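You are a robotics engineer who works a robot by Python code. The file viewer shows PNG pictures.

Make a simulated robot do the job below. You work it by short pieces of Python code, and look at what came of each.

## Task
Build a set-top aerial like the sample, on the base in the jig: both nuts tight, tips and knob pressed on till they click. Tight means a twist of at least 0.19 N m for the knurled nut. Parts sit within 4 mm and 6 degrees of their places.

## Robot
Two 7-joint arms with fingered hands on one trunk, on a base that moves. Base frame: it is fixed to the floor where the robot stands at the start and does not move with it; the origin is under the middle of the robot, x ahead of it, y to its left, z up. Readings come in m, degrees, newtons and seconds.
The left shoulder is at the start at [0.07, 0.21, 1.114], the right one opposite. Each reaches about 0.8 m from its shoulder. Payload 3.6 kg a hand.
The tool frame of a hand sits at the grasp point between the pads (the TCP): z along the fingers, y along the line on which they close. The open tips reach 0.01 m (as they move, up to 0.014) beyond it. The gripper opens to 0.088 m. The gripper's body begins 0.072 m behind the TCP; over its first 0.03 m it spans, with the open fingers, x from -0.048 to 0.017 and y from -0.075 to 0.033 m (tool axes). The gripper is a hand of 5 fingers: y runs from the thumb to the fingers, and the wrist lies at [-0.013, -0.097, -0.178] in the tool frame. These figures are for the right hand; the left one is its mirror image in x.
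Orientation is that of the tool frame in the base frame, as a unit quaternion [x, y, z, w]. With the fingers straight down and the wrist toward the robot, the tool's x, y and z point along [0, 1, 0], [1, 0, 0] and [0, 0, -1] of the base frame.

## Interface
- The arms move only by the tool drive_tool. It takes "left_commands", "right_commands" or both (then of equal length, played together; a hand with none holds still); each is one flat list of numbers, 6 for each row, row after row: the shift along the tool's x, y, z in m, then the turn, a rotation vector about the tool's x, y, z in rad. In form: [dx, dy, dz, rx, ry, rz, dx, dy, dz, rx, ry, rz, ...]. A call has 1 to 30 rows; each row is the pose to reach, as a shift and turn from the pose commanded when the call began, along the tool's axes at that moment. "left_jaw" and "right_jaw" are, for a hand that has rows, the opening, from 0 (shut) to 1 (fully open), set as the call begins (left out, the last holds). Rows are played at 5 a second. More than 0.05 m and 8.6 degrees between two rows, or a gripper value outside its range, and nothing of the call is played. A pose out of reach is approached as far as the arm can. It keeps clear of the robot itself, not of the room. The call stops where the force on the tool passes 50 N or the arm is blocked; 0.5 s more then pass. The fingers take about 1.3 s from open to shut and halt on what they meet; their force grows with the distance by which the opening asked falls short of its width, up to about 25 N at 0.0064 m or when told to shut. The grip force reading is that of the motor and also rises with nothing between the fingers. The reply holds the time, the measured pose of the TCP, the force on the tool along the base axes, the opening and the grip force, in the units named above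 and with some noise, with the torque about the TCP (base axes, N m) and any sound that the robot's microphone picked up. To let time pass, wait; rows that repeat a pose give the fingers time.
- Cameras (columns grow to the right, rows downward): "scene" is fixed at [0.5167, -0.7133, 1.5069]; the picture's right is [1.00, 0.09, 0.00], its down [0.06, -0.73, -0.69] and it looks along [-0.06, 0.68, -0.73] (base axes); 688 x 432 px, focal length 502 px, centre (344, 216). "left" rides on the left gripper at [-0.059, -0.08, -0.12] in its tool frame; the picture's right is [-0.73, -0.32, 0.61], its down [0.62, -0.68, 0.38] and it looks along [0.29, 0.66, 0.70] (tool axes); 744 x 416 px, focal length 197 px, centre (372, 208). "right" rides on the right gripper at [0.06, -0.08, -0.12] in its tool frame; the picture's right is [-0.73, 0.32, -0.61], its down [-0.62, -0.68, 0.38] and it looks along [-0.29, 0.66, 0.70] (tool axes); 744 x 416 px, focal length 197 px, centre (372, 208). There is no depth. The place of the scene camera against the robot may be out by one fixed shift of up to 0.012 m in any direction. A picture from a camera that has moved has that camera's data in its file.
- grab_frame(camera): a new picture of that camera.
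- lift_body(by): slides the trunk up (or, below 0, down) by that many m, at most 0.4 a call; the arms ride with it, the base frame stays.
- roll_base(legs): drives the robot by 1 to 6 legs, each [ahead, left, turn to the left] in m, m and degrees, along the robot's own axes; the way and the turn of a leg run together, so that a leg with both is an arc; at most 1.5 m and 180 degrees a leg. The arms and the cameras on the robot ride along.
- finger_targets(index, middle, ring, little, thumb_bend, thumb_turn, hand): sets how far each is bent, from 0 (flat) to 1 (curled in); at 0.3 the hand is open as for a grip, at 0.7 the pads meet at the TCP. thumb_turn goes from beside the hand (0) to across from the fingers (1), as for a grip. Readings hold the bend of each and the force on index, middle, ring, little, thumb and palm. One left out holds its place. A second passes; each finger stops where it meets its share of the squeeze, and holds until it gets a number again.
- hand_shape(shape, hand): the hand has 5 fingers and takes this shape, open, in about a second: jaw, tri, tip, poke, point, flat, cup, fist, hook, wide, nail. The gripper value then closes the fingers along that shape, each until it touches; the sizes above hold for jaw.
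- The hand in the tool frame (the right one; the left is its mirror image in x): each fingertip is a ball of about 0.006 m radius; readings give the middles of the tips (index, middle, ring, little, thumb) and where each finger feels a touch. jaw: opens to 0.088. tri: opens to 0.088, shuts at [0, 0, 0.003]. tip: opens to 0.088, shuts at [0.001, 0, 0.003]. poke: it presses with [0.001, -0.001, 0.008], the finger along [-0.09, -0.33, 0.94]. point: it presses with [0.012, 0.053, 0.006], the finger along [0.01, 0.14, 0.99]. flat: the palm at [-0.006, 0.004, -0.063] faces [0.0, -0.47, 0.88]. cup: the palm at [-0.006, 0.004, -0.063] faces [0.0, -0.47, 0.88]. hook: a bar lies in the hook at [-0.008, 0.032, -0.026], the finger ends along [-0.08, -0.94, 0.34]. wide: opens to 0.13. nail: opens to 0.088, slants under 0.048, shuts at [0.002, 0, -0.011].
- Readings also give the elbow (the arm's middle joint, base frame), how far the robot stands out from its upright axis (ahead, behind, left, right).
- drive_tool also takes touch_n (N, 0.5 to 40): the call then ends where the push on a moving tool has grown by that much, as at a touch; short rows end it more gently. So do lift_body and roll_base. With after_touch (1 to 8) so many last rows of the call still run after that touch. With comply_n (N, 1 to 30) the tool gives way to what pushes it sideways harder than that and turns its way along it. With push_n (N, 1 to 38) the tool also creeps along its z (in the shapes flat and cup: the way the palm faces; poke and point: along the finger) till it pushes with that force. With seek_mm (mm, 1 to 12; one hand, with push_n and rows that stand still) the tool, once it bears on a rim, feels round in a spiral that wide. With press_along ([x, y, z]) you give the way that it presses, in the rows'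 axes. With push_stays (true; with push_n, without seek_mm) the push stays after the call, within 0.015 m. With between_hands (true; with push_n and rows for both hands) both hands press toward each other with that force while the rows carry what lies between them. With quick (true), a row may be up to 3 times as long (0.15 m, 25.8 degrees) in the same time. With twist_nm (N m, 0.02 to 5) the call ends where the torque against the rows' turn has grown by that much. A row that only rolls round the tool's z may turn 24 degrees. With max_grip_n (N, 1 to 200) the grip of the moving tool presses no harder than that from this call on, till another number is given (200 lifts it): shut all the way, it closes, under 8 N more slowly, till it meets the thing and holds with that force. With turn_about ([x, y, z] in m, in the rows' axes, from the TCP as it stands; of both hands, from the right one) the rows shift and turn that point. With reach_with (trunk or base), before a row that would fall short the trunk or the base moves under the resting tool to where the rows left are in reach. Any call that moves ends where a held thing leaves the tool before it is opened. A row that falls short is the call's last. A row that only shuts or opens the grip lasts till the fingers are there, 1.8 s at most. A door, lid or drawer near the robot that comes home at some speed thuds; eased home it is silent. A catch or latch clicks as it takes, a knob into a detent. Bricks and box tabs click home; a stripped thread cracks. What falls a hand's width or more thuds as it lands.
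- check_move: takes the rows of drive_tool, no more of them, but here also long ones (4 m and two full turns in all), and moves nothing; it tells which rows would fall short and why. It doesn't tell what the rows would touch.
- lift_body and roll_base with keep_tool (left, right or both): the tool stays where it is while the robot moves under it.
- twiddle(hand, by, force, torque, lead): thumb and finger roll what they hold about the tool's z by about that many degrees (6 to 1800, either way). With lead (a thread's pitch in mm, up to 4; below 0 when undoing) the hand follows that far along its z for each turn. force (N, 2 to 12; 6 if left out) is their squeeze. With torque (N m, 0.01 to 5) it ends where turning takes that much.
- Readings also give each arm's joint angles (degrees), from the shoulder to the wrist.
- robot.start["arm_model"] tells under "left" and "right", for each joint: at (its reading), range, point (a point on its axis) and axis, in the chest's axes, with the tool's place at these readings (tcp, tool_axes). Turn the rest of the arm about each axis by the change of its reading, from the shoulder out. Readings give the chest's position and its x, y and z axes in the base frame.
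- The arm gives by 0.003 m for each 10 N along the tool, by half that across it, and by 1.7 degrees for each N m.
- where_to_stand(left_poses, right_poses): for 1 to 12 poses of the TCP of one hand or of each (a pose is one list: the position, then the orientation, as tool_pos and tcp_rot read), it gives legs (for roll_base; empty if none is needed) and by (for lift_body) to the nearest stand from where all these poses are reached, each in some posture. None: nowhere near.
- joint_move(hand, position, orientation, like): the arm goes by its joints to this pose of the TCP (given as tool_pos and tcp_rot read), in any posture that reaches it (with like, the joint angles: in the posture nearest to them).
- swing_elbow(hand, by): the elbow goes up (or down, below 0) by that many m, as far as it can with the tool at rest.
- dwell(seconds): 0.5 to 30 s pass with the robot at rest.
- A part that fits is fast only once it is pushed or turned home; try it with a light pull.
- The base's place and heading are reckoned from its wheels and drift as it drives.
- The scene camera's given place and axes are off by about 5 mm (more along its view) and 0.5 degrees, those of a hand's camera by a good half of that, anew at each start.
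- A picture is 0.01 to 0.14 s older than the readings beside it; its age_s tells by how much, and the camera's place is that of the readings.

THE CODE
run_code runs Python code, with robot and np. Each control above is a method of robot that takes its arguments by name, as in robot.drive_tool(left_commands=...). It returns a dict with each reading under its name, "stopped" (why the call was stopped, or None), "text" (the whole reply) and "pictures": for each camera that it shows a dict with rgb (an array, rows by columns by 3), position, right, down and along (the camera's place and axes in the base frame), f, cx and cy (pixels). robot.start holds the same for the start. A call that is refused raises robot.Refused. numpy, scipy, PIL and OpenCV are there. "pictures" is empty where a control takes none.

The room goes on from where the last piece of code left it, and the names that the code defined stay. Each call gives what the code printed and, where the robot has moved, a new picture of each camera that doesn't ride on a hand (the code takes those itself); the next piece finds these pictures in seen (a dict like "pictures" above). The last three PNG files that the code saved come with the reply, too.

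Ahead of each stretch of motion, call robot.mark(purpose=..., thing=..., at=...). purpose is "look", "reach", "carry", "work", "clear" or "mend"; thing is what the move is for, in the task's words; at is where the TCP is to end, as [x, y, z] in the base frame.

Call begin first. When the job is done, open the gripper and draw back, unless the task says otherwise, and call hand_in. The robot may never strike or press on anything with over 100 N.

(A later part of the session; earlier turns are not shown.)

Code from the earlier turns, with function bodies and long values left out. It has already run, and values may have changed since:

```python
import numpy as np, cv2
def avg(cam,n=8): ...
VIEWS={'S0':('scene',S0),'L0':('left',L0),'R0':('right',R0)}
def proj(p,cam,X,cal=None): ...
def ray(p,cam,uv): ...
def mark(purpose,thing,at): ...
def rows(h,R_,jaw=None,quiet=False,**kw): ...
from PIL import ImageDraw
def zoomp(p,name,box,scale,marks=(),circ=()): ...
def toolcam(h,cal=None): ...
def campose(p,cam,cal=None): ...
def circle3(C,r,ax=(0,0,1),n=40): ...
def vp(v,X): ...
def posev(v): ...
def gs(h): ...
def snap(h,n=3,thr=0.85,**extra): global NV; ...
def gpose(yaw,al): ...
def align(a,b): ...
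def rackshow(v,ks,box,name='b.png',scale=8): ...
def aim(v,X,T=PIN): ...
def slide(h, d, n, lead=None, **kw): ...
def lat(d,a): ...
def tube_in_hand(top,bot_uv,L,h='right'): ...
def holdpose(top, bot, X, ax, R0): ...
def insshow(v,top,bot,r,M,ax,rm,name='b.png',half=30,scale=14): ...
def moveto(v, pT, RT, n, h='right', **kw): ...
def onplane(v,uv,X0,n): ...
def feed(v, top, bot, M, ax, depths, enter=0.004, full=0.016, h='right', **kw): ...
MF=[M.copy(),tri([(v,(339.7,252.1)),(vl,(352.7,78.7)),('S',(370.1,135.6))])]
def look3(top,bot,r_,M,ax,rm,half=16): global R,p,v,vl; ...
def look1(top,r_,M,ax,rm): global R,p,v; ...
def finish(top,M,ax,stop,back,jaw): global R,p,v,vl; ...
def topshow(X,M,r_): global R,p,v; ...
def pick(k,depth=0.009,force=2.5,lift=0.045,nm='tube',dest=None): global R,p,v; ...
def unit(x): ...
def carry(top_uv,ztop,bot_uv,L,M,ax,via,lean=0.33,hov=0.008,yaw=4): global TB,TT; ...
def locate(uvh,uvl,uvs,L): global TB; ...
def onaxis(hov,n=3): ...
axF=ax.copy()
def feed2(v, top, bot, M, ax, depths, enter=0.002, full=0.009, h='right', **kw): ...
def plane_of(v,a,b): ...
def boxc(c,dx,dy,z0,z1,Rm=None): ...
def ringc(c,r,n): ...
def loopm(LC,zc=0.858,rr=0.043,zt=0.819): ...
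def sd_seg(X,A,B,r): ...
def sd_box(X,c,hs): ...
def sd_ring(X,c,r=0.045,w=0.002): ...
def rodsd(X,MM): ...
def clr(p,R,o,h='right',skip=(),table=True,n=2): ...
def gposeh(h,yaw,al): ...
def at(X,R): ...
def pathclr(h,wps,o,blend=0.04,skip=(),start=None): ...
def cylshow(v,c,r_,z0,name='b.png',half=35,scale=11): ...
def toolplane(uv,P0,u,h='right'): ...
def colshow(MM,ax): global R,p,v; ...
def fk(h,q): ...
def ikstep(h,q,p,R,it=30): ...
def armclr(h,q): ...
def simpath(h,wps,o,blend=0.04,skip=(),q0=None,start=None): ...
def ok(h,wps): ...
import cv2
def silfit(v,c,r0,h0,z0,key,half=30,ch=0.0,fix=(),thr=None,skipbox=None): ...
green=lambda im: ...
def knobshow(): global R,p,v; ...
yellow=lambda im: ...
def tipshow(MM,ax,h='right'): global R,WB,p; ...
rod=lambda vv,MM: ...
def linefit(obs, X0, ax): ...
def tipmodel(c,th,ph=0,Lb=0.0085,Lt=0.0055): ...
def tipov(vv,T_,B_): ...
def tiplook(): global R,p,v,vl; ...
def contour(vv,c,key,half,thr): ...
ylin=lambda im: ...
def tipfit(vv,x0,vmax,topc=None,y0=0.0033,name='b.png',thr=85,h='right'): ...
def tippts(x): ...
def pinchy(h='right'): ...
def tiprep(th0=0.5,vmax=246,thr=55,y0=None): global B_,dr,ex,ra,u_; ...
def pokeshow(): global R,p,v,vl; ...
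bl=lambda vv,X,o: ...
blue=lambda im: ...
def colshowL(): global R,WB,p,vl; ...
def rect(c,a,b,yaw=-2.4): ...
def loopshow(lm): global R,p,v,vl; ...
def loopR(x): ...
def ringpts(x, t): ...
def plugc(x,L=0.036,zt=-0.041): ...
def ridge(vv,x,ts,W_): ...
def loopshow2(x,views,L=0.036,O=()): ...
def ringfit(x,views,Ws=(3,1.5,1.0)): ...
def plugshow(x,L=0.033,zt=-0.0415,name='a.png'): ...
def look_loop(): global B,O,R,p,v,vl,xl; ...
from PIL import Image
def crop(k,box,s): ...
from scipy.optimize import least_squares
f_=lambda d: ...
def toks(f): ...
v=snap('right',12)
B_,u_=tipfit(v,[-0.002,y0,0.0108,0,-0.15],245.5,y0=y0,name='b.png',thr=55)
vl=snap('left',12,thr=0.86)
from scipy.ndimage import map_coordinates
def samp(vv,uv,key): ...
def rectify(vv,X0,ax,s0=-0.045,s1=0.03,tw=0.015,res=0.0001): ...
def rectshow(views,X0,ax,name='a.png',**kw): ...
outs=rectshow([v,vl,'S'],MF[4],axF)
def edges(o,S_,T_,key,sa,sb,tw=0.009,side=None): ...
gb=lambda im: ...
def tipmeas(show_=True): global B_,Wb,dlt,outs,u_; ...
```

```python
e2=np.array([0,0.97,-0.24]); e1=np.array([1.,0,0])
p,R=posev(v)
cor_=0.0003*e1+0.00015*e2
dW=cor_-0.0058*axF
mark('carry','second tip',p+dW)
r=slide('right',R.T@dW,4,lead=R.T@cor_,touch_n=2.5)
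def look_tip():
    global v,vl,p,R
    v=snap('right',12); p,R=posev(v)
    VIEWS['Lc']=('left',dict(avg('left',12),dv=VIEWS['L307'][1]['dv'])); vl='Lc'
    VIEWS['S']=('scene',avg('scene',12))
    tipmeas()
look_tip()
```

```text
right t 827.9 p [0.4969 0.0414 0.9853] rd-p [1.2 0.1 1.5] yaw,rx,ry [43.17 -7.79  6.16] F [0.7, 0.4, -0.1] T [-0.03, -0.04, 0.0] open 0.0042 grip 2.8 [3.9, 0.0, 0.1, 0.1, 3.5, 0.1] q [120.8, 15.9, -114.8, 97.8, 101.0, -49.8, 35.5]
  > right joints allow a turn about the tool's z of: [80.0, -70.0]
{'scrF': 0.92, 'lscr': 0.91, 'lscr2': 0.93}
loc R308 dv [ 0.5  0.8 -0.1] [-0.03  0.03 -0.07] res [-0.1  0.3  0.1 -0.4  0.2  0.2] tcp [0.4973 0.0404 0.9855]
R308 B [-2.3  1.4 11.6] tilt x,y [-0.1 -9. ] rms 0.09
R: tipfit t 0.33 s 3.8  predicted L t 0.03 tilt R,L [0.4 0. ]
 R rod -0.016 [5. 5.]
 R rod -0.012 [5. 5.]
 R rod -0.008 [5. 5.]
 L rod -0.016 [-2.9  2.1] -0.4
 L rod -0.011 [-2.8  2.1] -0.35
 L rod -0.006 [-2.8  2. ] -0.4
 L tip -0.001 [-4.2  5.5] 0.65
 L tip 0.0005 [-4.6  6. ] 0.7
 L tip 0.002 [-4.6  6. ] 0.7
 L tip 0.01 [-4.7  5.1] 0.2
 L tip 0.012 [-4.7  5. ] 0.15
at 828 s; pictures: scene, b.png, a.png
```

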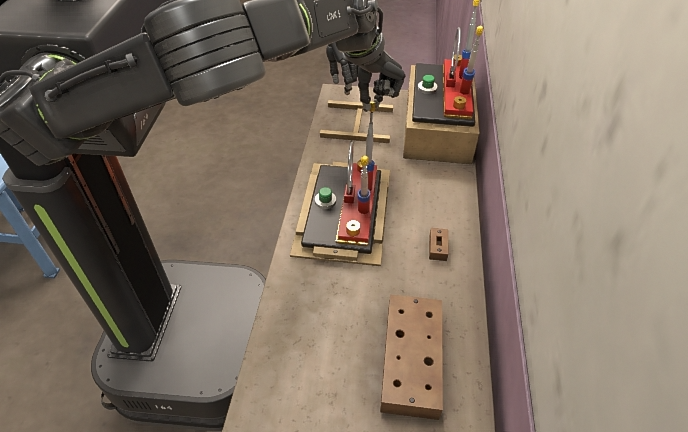

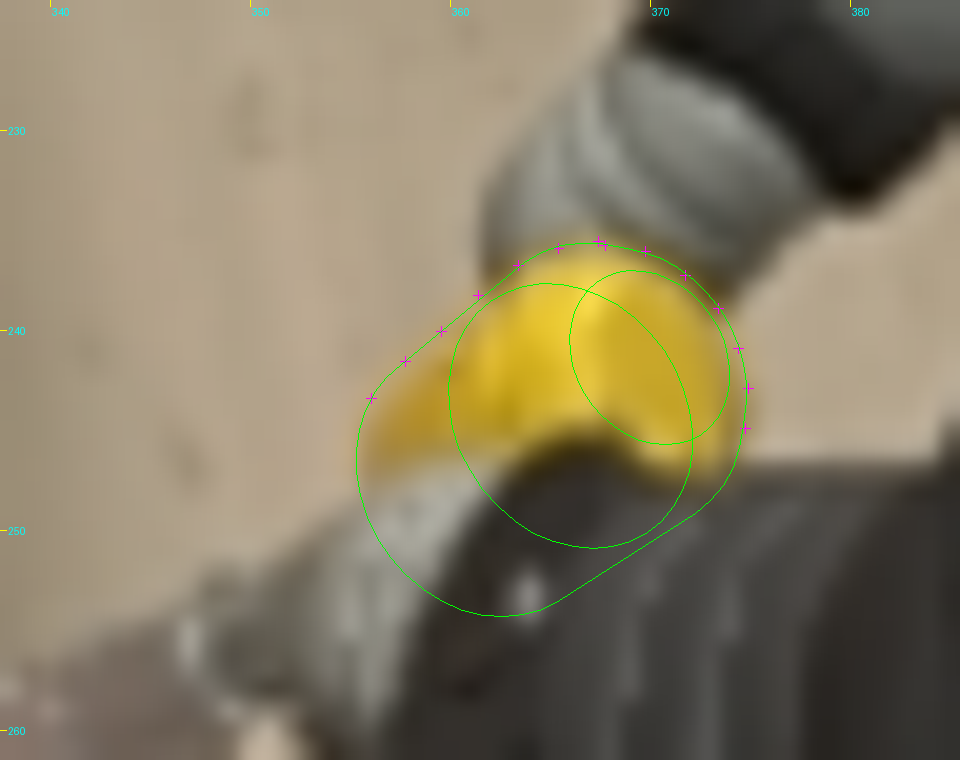

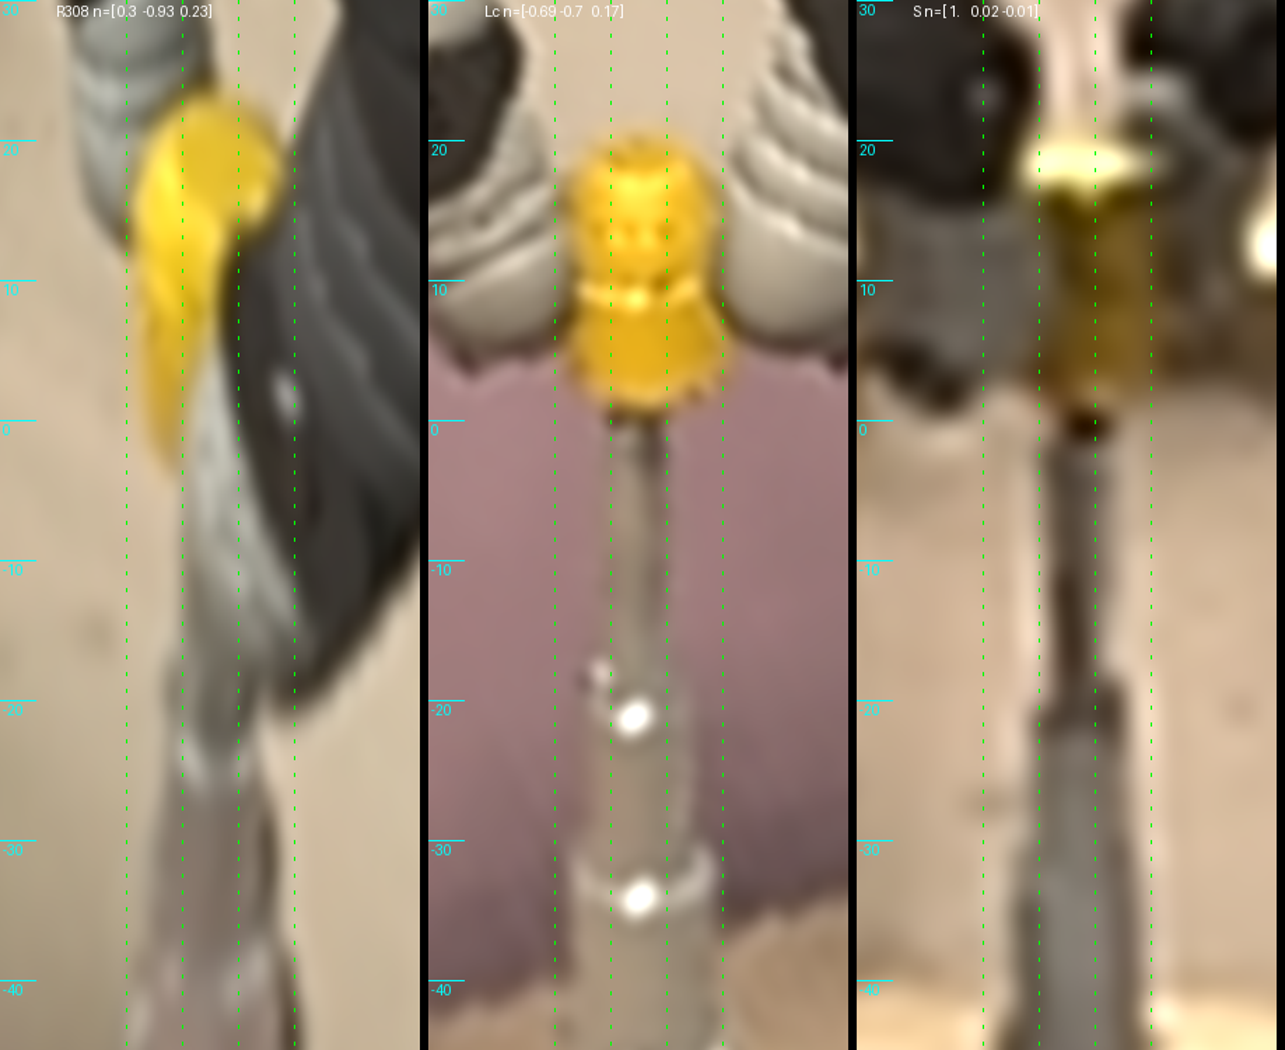

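```python
cor_=0.0006*e1+0.0004*e2
dW=cor_-0.0018*axF
r=slide('right',R.T@dW,3,lead=R.T@cor_,touch_n=2.5)
look_tip()
```

```text
right t 828.8 p [0.4966 0.0404 0.9838] rd-p [2.8 0.7 1.8] yaw,rx,ry [43.11 -7.77  6.11] F [-0.1, 0.0, 0.0] T [0.0, -0.01, -0.02] open 0.0042 grip 3.6 [3.7, 0.0, 0.1, 0.0, 3.5, 0.1] q [120.6, 15.9, -115.0, 97.7, 100.8, -49.6, 35.5]
  > right joints allow a turn about the tool's z of: [80.0, -70.0]
{'scrF': 0.92, 'lscr': 0.9, 'lscr2': 0.92}
loc R309 dv [0.6 0.6 0.3] [-0.    0.03 -0.05] res [ 0.   0.3  0.1 -0.5  0.   0.3] tcp [0.4973 0.0398 0.9838]
R309 B [-2.3  1.4 11.5] tilt x,y [-0.1 -9.2] rms 0.09
R: tipfit t 0.47 s 2.0  predicted L t 0.13 tilt R,L [ 0.5 -0. ]
 R rod -0.016 [5. 5.]
 R rod -0.012 [5. 5.]
 R rod -0.008 [5. 5.]
 L rod -0.016 [-3.1  1.9] -0.6
 L rod -0.011 [-3.   1.9] -0.55
 L rod -0.006 [-2.8  2.1] -0.35
 L tip -0.001 [-4.9  4.9] -0.0
 L tip 0.0005 [-5.1  5.3] 0.1
 L tip 0.002 [-5.   5.2] 0.1
 L tip 0.01 [-5.4  4.5] -0.45
 L tip 0.012 [-5.3  4.2] -0.55
at 829 s; pictures: scene, b.png, a.png
```

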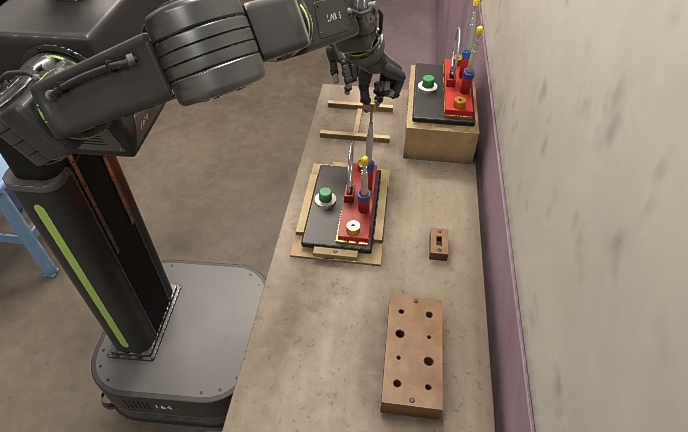

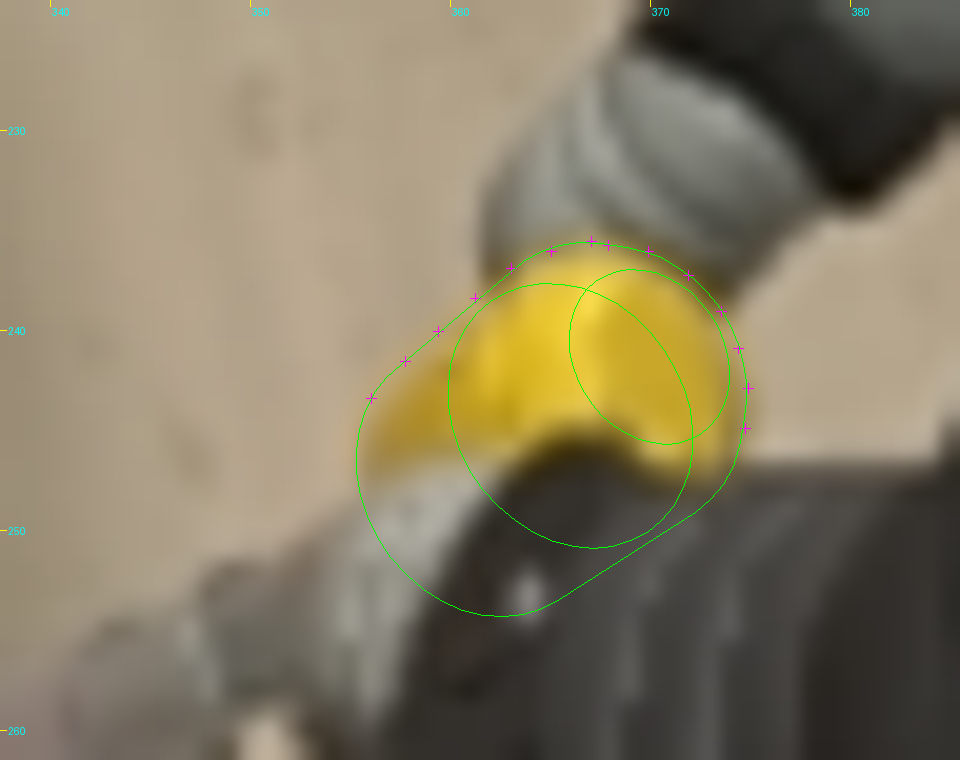

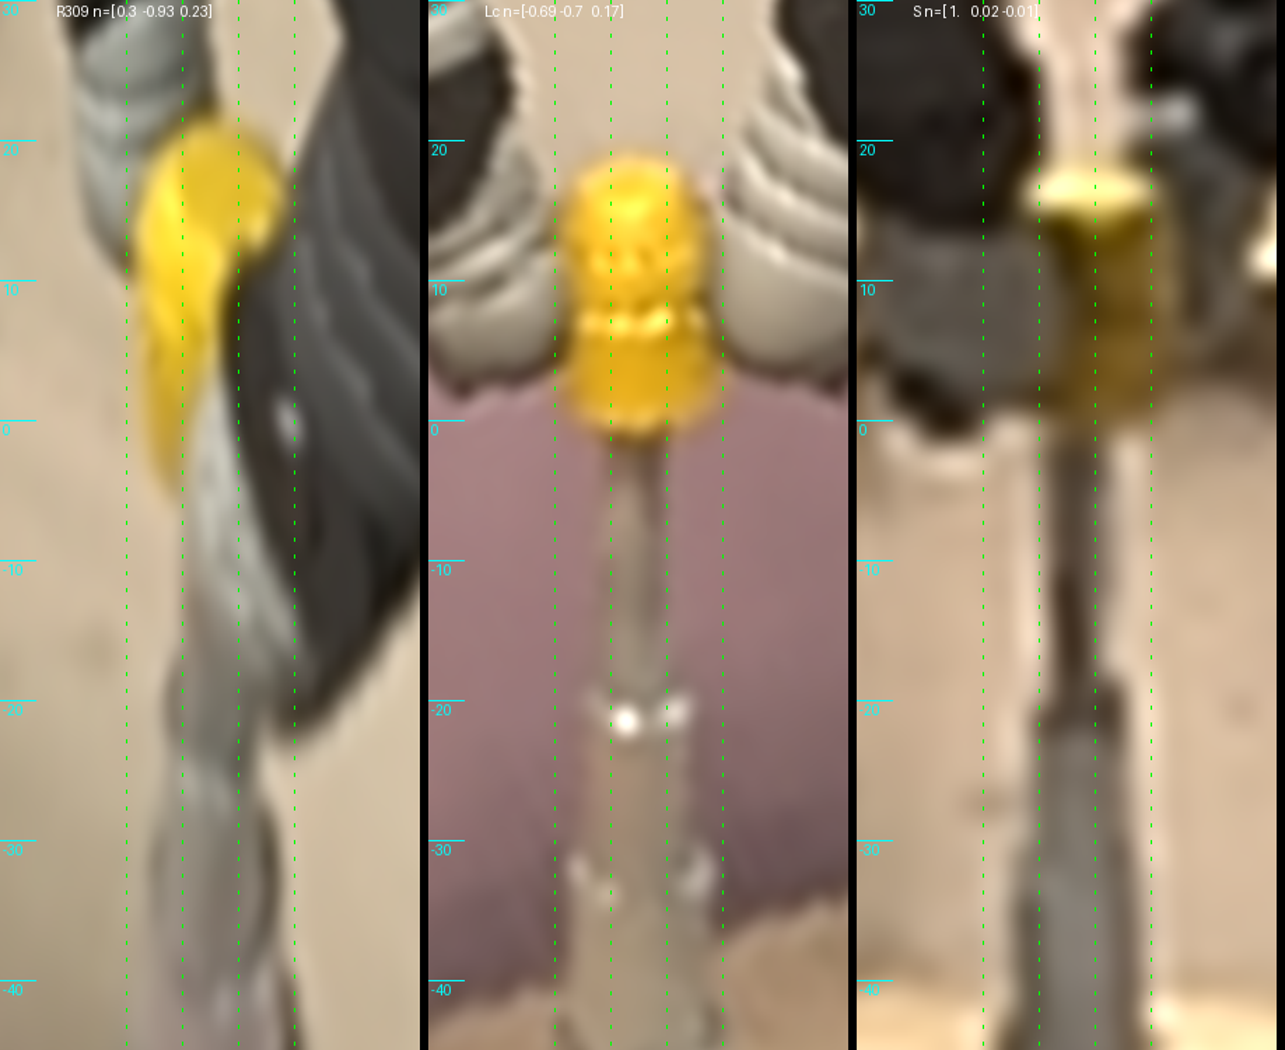

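```python
cor_=-0.0001*e1+0.0003*e2
dW=cor_-0.0043*axF
r=slide('right',R.T@dW,5,lead=R.T@cor_,touch_n=2.5)
gs('right')
look_tip()
```

```text
right t 830.2 p [0.4975 0.0407 0.9801] rd-p [ 0.5  0.5 -0. ] yaw,rx,ry [43.16 -7.69  6.12] F [0.2, 0.8, 2.0] T [-0.02, -0.01, -0.03] open 0.003 grip 3.2 [3.5, 0.0, 0.0, 0.0, 3.4, 0.0] q [120.2, 16.0, -115.3, 97.9, 100.2, -49.2, 35.8]
  > right joints allow a turn about the tool's z of: [80.0, -70.0]
t 830.2 F [0.2, 0.8, 2.0] mean [-0.06, -0.1, 0.18] T [-0.02, -0.01, -0.03] open 0.003 grip 3.2 [3.5, 0.0, 0.0, 0.0, 3.4, 0.0] [[0.0015, 0.0077, 0.0044], [-0.0068, -0.0028, -0.045], [-0.0003, -0.0109, 0.0024]] [[0.0018, 0.0046, 0.0031], None, None, None, [0.0005, -0.0079, 0.0018]]
{'scrF': 0.93, 'lscr': 0.9, 'lscr2': 0.93}
loc R310 dv [0.1 1.2 0.2] [-0.03 -0.   -0.06] res [-0.   0.4  0.  -0.3  0.   0.1] tcp [0.4976 0.0394 0.9797]
R310 B [-7.5  0.1  6.8] tilt x,y [ -0.1 -48.3] rms 0.3
R: tipfit t 5.77 s 1.9  predicted L t 0.91 tilt R,L [32.6  1. ]
 R rod -0.016 [5. 5.]
 R rod -0.012 [5. 5.]
 R rod -0.008 [5. 5.]
 L rod -0.016 [-2.5  2.5] -0.0
 L rod -0.011 [-2.2  2.3] 0.05
 L rod -0.006 [-2.9  2.9] -0.0
 L tip -0.001 [-4.2  4.7] 0.25
 L tip 0.0005 [-4.   4.6] 0.3
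 L tip 0.002 [-4.1  4.6] 0.25
 L tip 0.01 [-4.4  4. ] -0.2
 L tip 0.012 [-3.3  2.9] -0.2
at 830 s; pictures: scene, b.png, a.png
```

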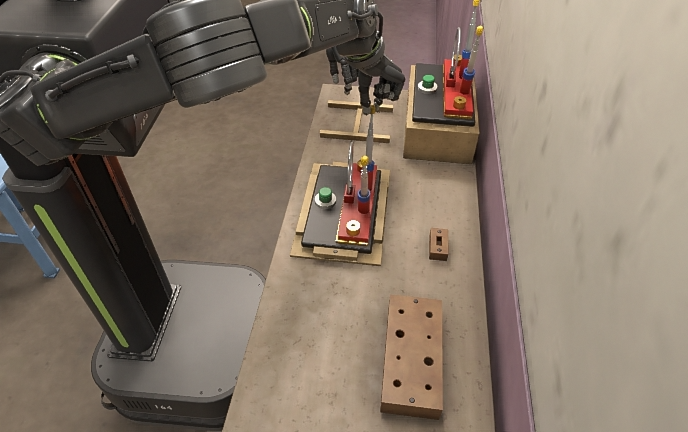

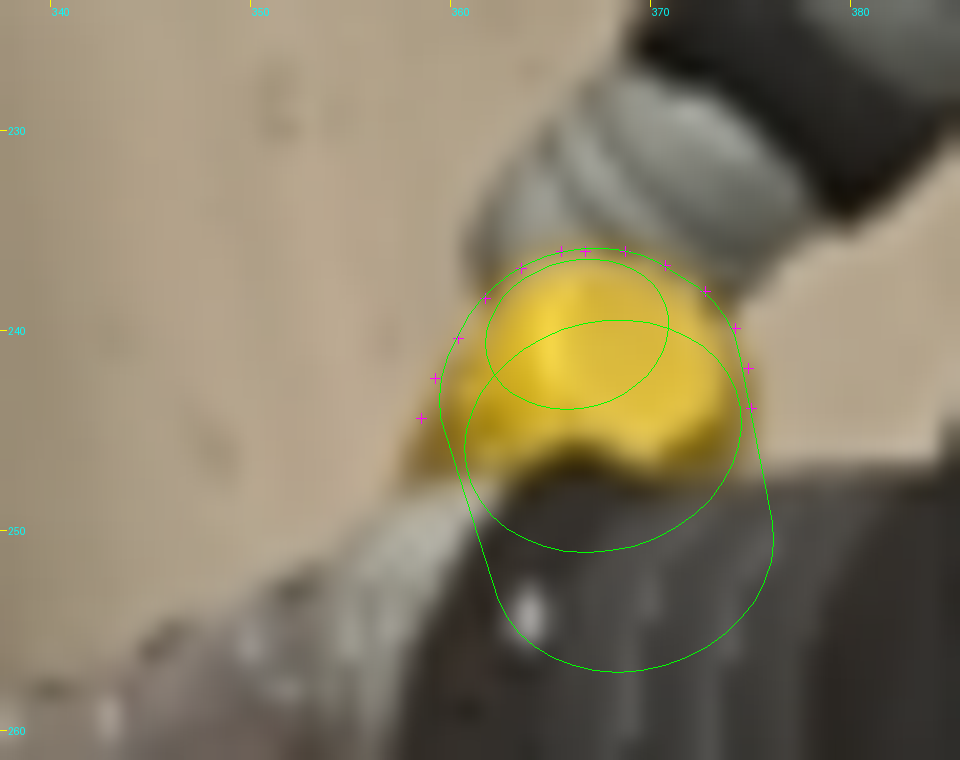

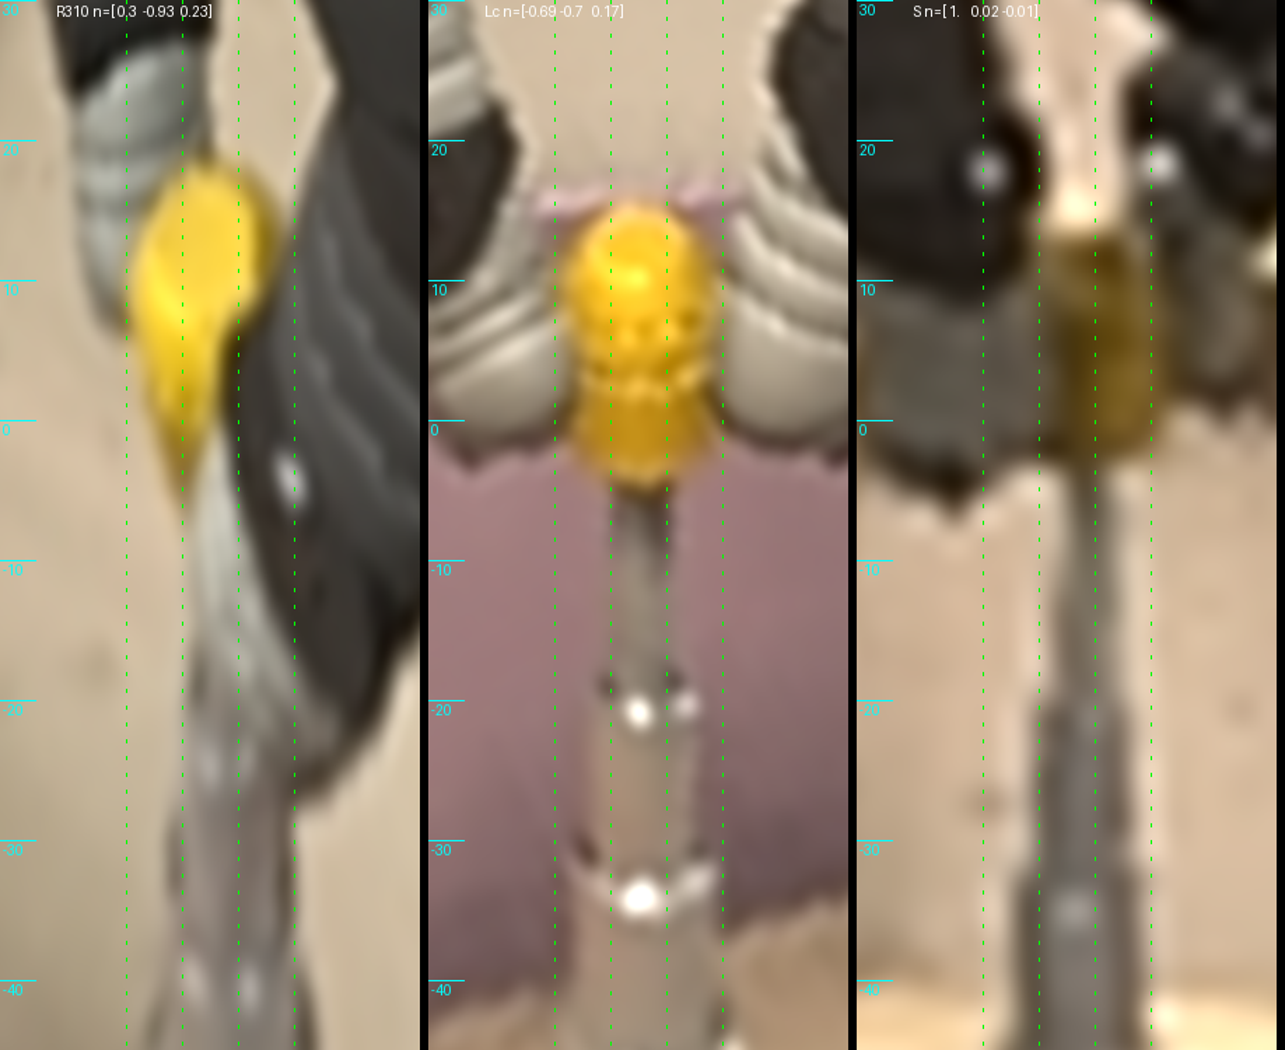

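```python
def tipfit2(vv,vL,x0,thr=55,thrL=60,vmax=247,name='b.png',dL=0.0):
    p,R=posev(vv); VIEWS['_t']=('right',toolcam('right'))
    C=contour(vv,(368,240),ylin,18,thr); C=C[C[:,1]<vmax]
    cL=vp(vL,p+R@np.array([0,0.001,0.004]))
    CL=contour(vL,cL,ylin,18,thrL)
    # keep only left contour points away from the finger contacts
    ax2=vp(vL,p+R@np.array([0,0.001,0.004])+0.01*axF)-cL; ax2/=np.linalg.norm(ax2)
    keep=abs((CL-cL)@ax2)>3.5; CL=CL[keep]
    def hull(view,X): return cv2.convexHull(np.array(vp(view,X),np.float32))[:,0]
    def f(x):
        B,u,X=tippts(x[:5])
        H=hull('_t',X); e=[cv2.pointPolygonTest(H,(float(a),float(b)),True) for a,b in C]
        HL=hull(vL,p+X@R.T); e+=[cv2.pointPolygonTest(HL,(float(a),float(b)),True)+x[5] for a,b in CL]
        return np.array(e)
    st=np.array([1e-4,1e-4,1e-4,0.01,0.01,0.1])
    s_=least_squares(f,np.r_[x0,0],x_scale=st,loss='soft_l1',f_scale=0.4,jac=lambda x:np.array([(f(x+e*st)-f(x-e*st))/(2*st@e) for e in np.eye(6)]).T)
    B,u,X=tippts(s_.x[:5]); H=hull('_t',X); HL=hull(vL,p+X@R.T)
    zoomp(VIEWS[vv][1],'b.png',(348,226,386,260),20,C[::3],[np.vstack([H,H[:1]]),vp('_t',circle3(B-0.0146*u,0.0036,u))])
    c=np.round(cL).astype(int); zoomp(VIEWS[vL][1],'c.png',(c[0]-17,c[1]-17,c[0]+17,c[1]+17),20,CL[::3],[np.vstack([HL,HL[:1]]),vp(vL,circle3(p+R@B-0.008*(R@u),0.0056,R@u))])
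    a,b=Image.open('b.png'),Image.open('c.png'); W=Image.new('RGB',(a.width+b.width,a.height)); W.paste(a,(0,0)); W.paste(b,(a.width,0)); W.save(name)
    Wb=p+R@B
    print('B',np.round(B*1000,1),'tilt x,y',np.round(np.degrees(s_.x[3:5]),1),'bias',round(s_.x[5],2),'cost',round(s_.cost,2),'s',round((Wb-MF[4])@axF*1000,1),'lat tool',np.round(R.T@lat(Wb-MF[4],axF)*1000,1),'axis at pinch x',round((B-u*(B[2]-0.0033)/u[2])[0]*1000,1))
    return B,u
for th in (-0.3,-0.6):
    B_,u_=tipfit2(v,vl,[-0.004,0.001,0.0105,0,th])
print(R.T@(-axF))
```

```text
B [-4.4  0.4 10.1] tilt x,y [  2.9 -22.9] bias -0.12 cost 16.33 s -0.9 lat tool [-2.5 -0.5 -0.4] axis at pinch x -1.5
B [-4.4  0.4 10.1] tilt x,y [  2.8 -22.9] bias -0.12 cost 16.33 s -0.9 lat tool [-2.5 -0.5 -0.4] axis at pinch x -1.5
[-0.1498  0.0002  0.9887]
at 830 s; pictures: c.png, b.png
```

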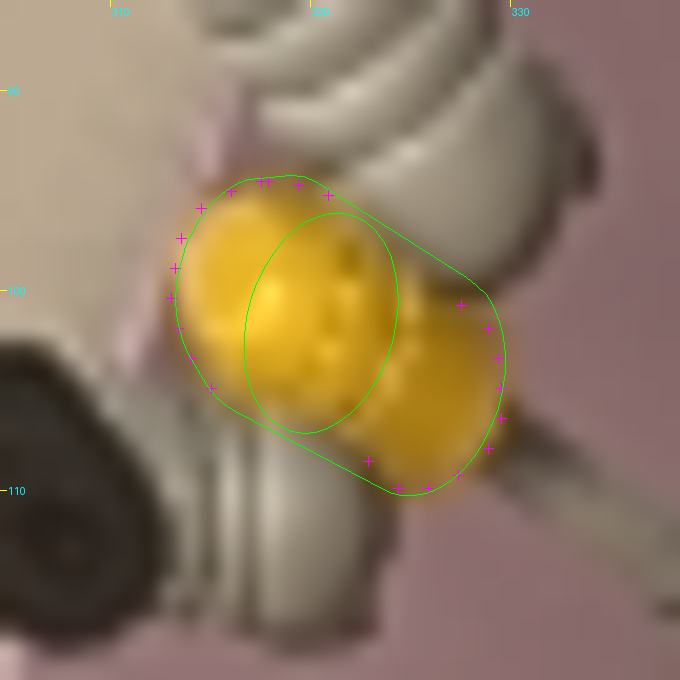

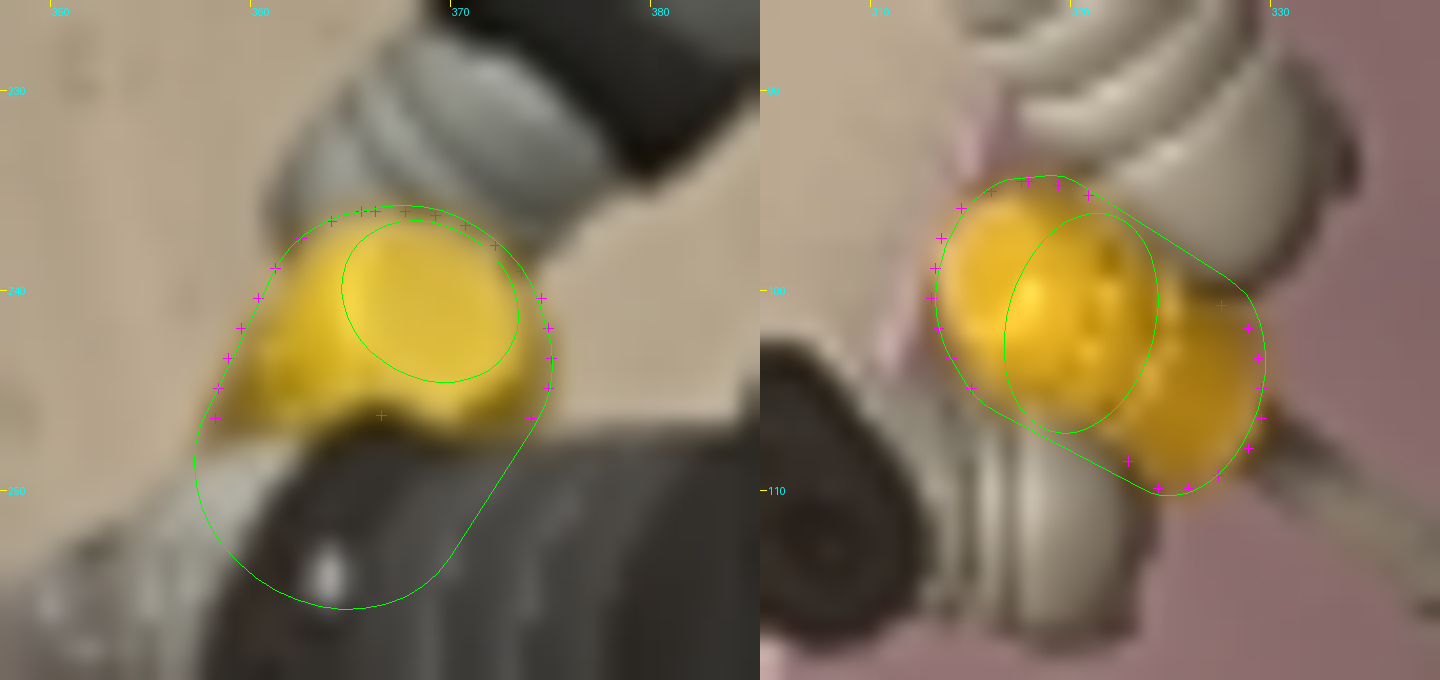

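```python
p,R=posev(v)
up_=R.T@axF
n=5
RW=[]
for i in range(1,n+1):
    t=i/n
    d=up_*0.0004*min(1,3*t)+np.array([0.0006,0,0])*t
    RW.append(list(d)+[-0.025*t,0.15*t,0])
mark('work','second tip',p+R@np.array([-0.001,0,0]))
r=rows('right',RW+[RW[-1]]*2,turn_about=[-0.004,-0.001,0.0095],touch_n=4)
gs('right')
def look_tip2(x0):
    global v,vl,p,R,B_,u_,outs
    v=snap('right',12); p,R=posev(v)
    VIEWS['Lc']=('left',dict(avg('left',12),dv=VIEWS['L307'][1]['dv'])); vl='Lc'
    VIEWS['S']=('scene',avg('scene',12))
    B_,u_=tipfit2(v,vl,x0,vmax=245.5)
    print('rod dir in tool',np.round(np.degrees(np.arcsin(R.T@(-axF)))[:2],1),'tip dir',np.round(np.degrees(np.arcsin(u_))[:2],1))
    outs=rectshow([v,vl,'S'],MF[4],axF)
    Image.open('b.png').save('c.png')
look_tip2([-0.004,0.001,0.0105,0,-0.35])
```

```text
right t 831.8 p [0.4989 0.0388 0.9805] rd-p [-0.8  1.1  1.3] yaw,rx,ry [42.88 -0.61 10.93] F [0.0, 0.4, 0.4] T [0.03, -0.03, -0.01] open 0.0036 grip 3.2 [4.0, 0.0, 0.1, 0.0, 3.8, 0.1] q [116.4, 20.3, -112.4, 97.1, 104.3, -47.1, 32.9]
  > right joints allow a turn about the tool's z of: [90.0, -70.0]
t 831.8 F [0.0, 0.4, 0.4] mean [-0.07, 0.09, 0.72] T [0.03, -0.03, -0.01] open 0.0036 grip 3.2 [4.0, 0.0, 0.1, 0.0, 3.8, 0.1] [[0.0015, 0.0077, 0.0044], [-0.0068, -0.0028, -0.045], [-0.0003, -0.0109, 0.0024]] [[0.001, 0.0048, 0.0033], None, None, None, [0.0002, -0.0074, 0.0019]]
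{'scrF': 0.94, 'lscr': 0.92, 'lscr2': 0.94}
loc R311 dv [ 0.5  0.3 -0.1] [-0.01  0.03 -0.03] res [-0.   0.1 -0.  -0.2  0.2  0.2] tcp [0.4993 0.0383 0.9807]
B [-3.9  0.  10.6] tilt x,y [  5.1 -20.2] bias -0.04 cost 3.32 s -0.8 lat tool [-2.4 -0.3 -0.7] axis at pinch x -1.2
rod dir in tool [-17.1  -1.3] tip dir [-20.1  -5. ]
at 832 s; pictures: scene, b.png, a.png, c.png
```

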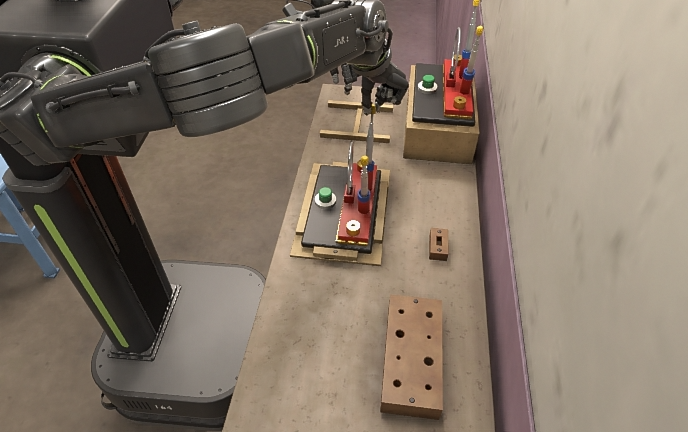

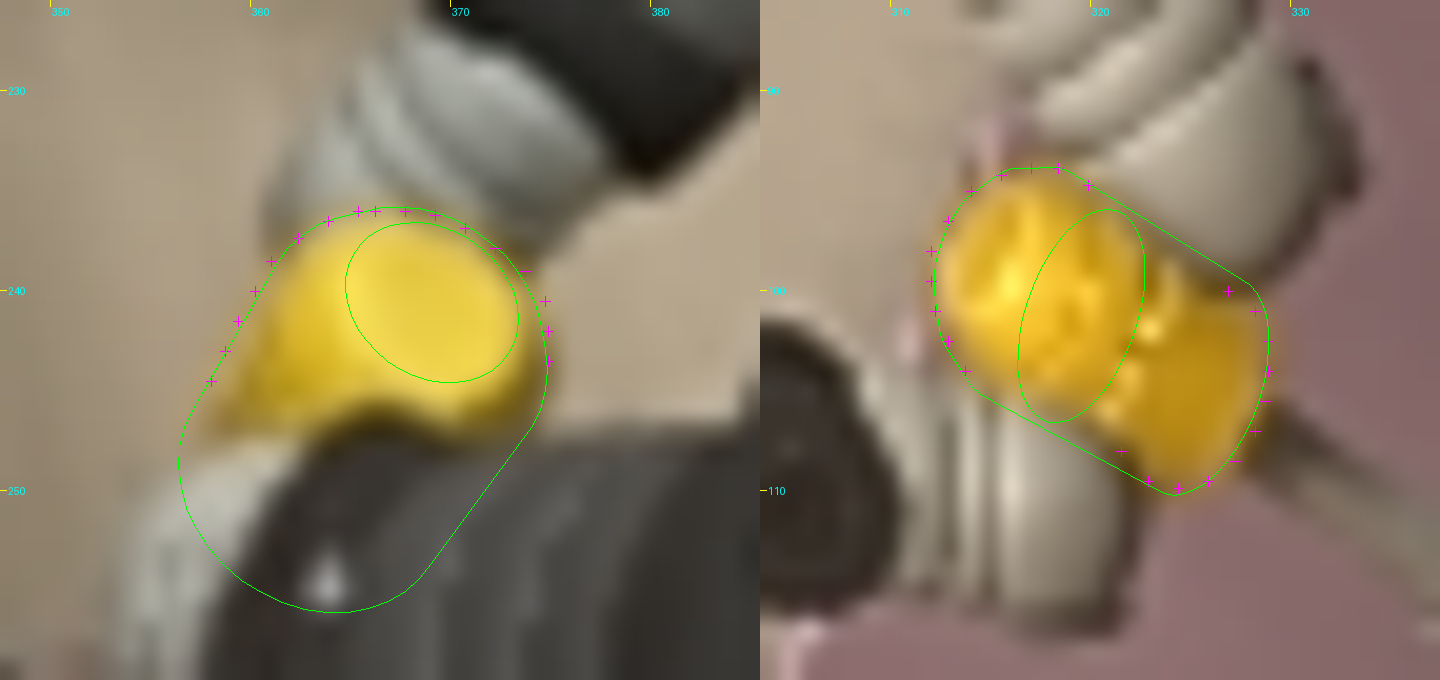

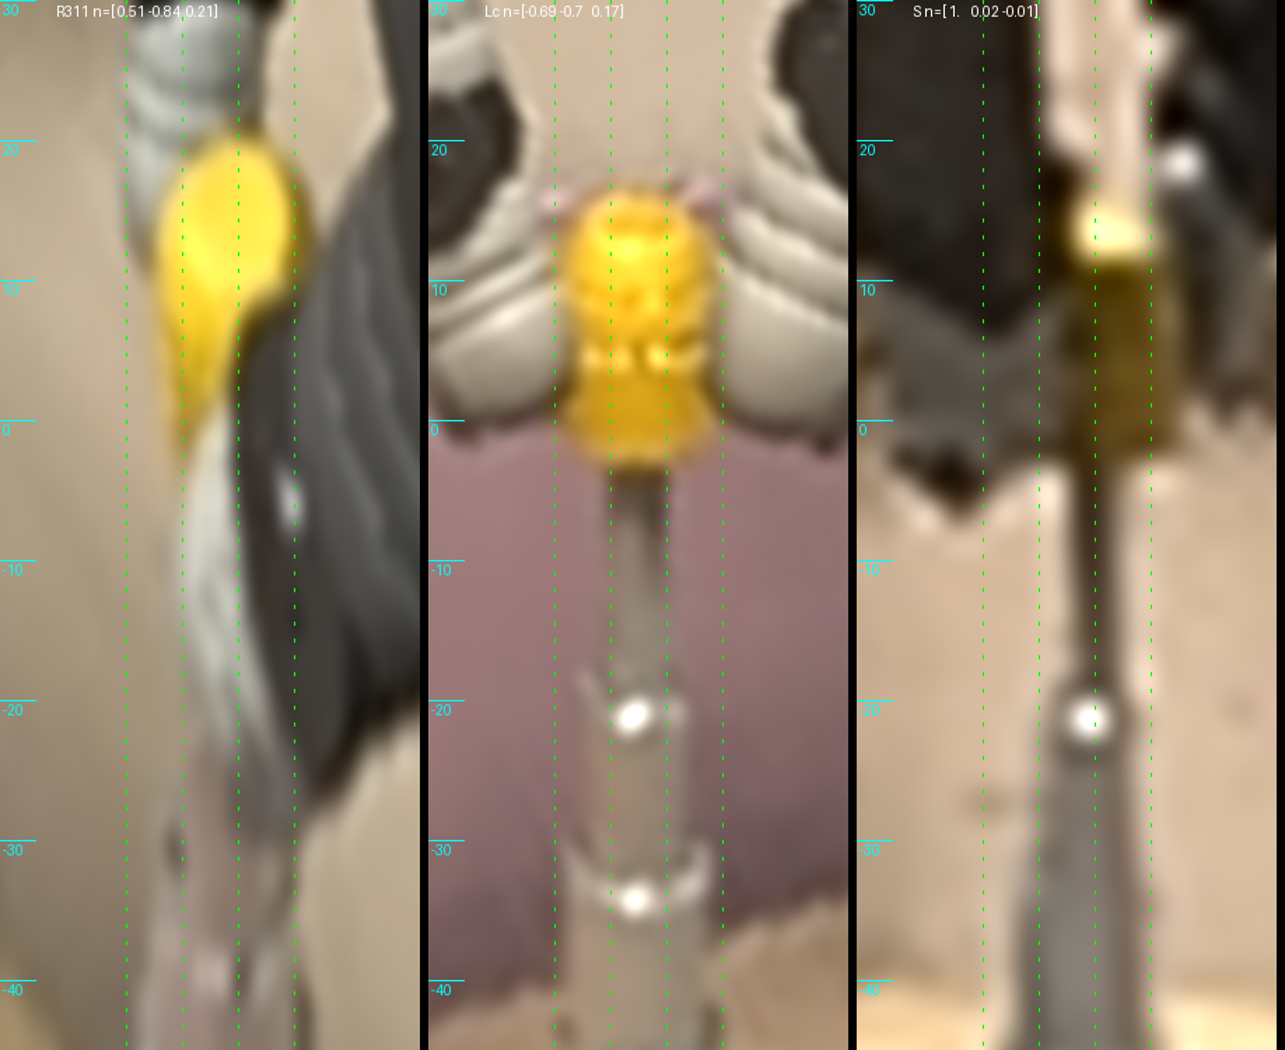

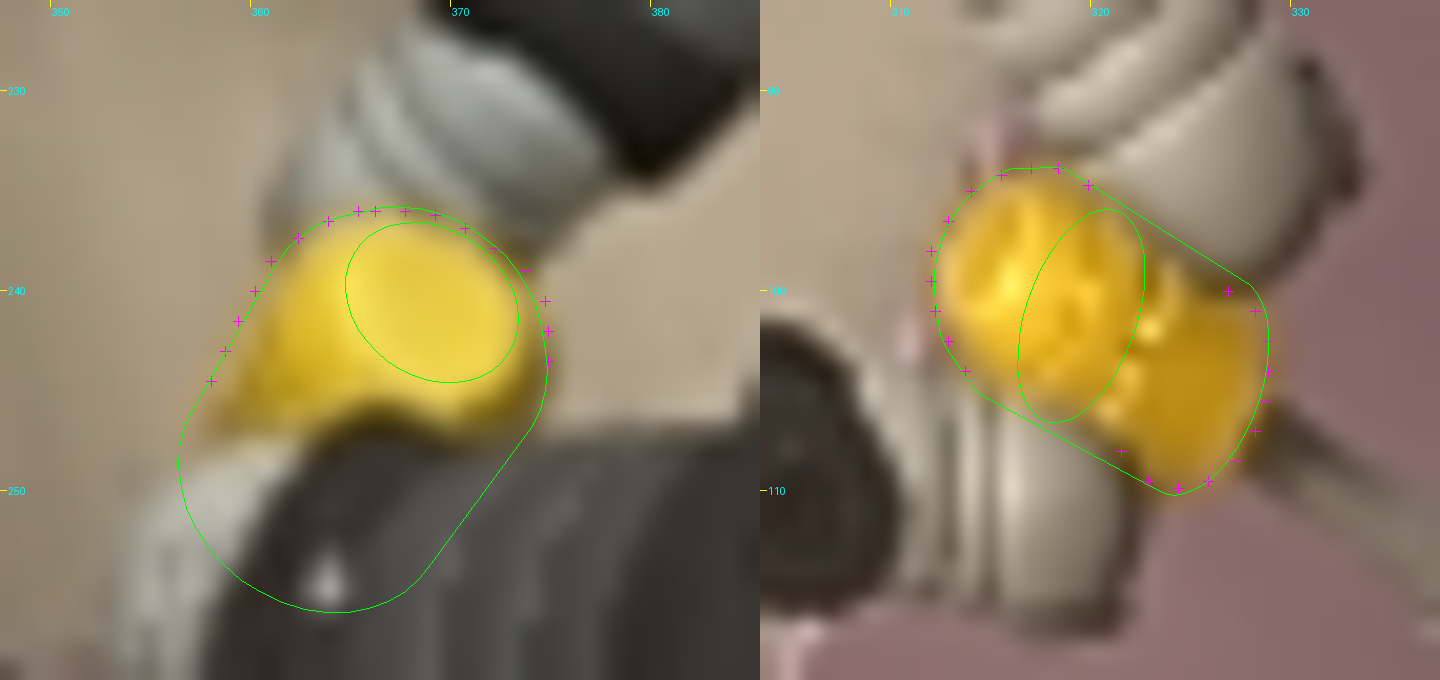

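```python
p,R=posev(v)
up_=R.T@axF
RW=[]
for i in range(1,6):
    t=i/5
    d=-up_*0.0013*max(0,(t-0.4)/0.6)+np.array([0.0008,0,0])*min(1,t/0.6)
    a=min(1,t/0.6)
    RW.append(list(d)+[-0.02*a,0.125*a,0])
r=rows('right',RW+[RW[-1]]*2,turn_about=[-0.0036,-0.001,0.0098],touch_n=4)
gs('right')
look_tip2([-0.004,0.001,0.0105,0,-0.35])
```

```text
right t 833.4 p [0.4989 0.0386 0.9801] rd-p [ 1.1 -0.2  1.2] yaw,rx,ry [42.89  5.91 15.13] F [-0.2, 0.0, 0.3] T [0.03, 0.02, -0.01] open 0.006 grip 2.7 [3.9, 0.0, 0.1, 0.0, 4.0, 0.0] q [112.7, 23.8, -109.9, 96.6, 108.0, -45.3, 30.6]
  > right joints allow a turn about the tool's z of: [100.0, -70.0]
t 833.4 F [-0.2, 0.0, 0.3] mean [0.29, 0.52, -0.02] T [0.03, 0.02, -0.01] open 0.006 grip 2.7 [3.9, 0.0, 0.1, 0.0, 4.0, 0.0] [[0.0007, 0.0076, 0.0042], [-0.0068, -0.0028, -0.045], [0.0012, -0.0108, 0.0033]] [[0.0005, 0.0045, 0.003], None, None, None, [0.0, -0.0064, 0.0015]]
{'scrF': 0.93, 'lscr': 0.93, 'lscr2': 0.92}
loc R312 dv [ 0.5  0.6 -0.3] [-0.03  0.01 -0.08] res [-0.1  0.4  0.  -0.4  0.2  0.2] tcp [0.4991 0.0377 0.9802]
B [-2.8  0.4  9.7] tilt x,y [  5.6 -17.4] bias 0.18 cost 5.24 s -0.1 lat tool [-0.4 -0.1 -0.2] axis at pinch x -0.8
rod dir in tool [-24.7  -2.5] tip dir [-17.4  -5.5]
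at 833 s; pictures: scene, b.png, a.png, c.png
```

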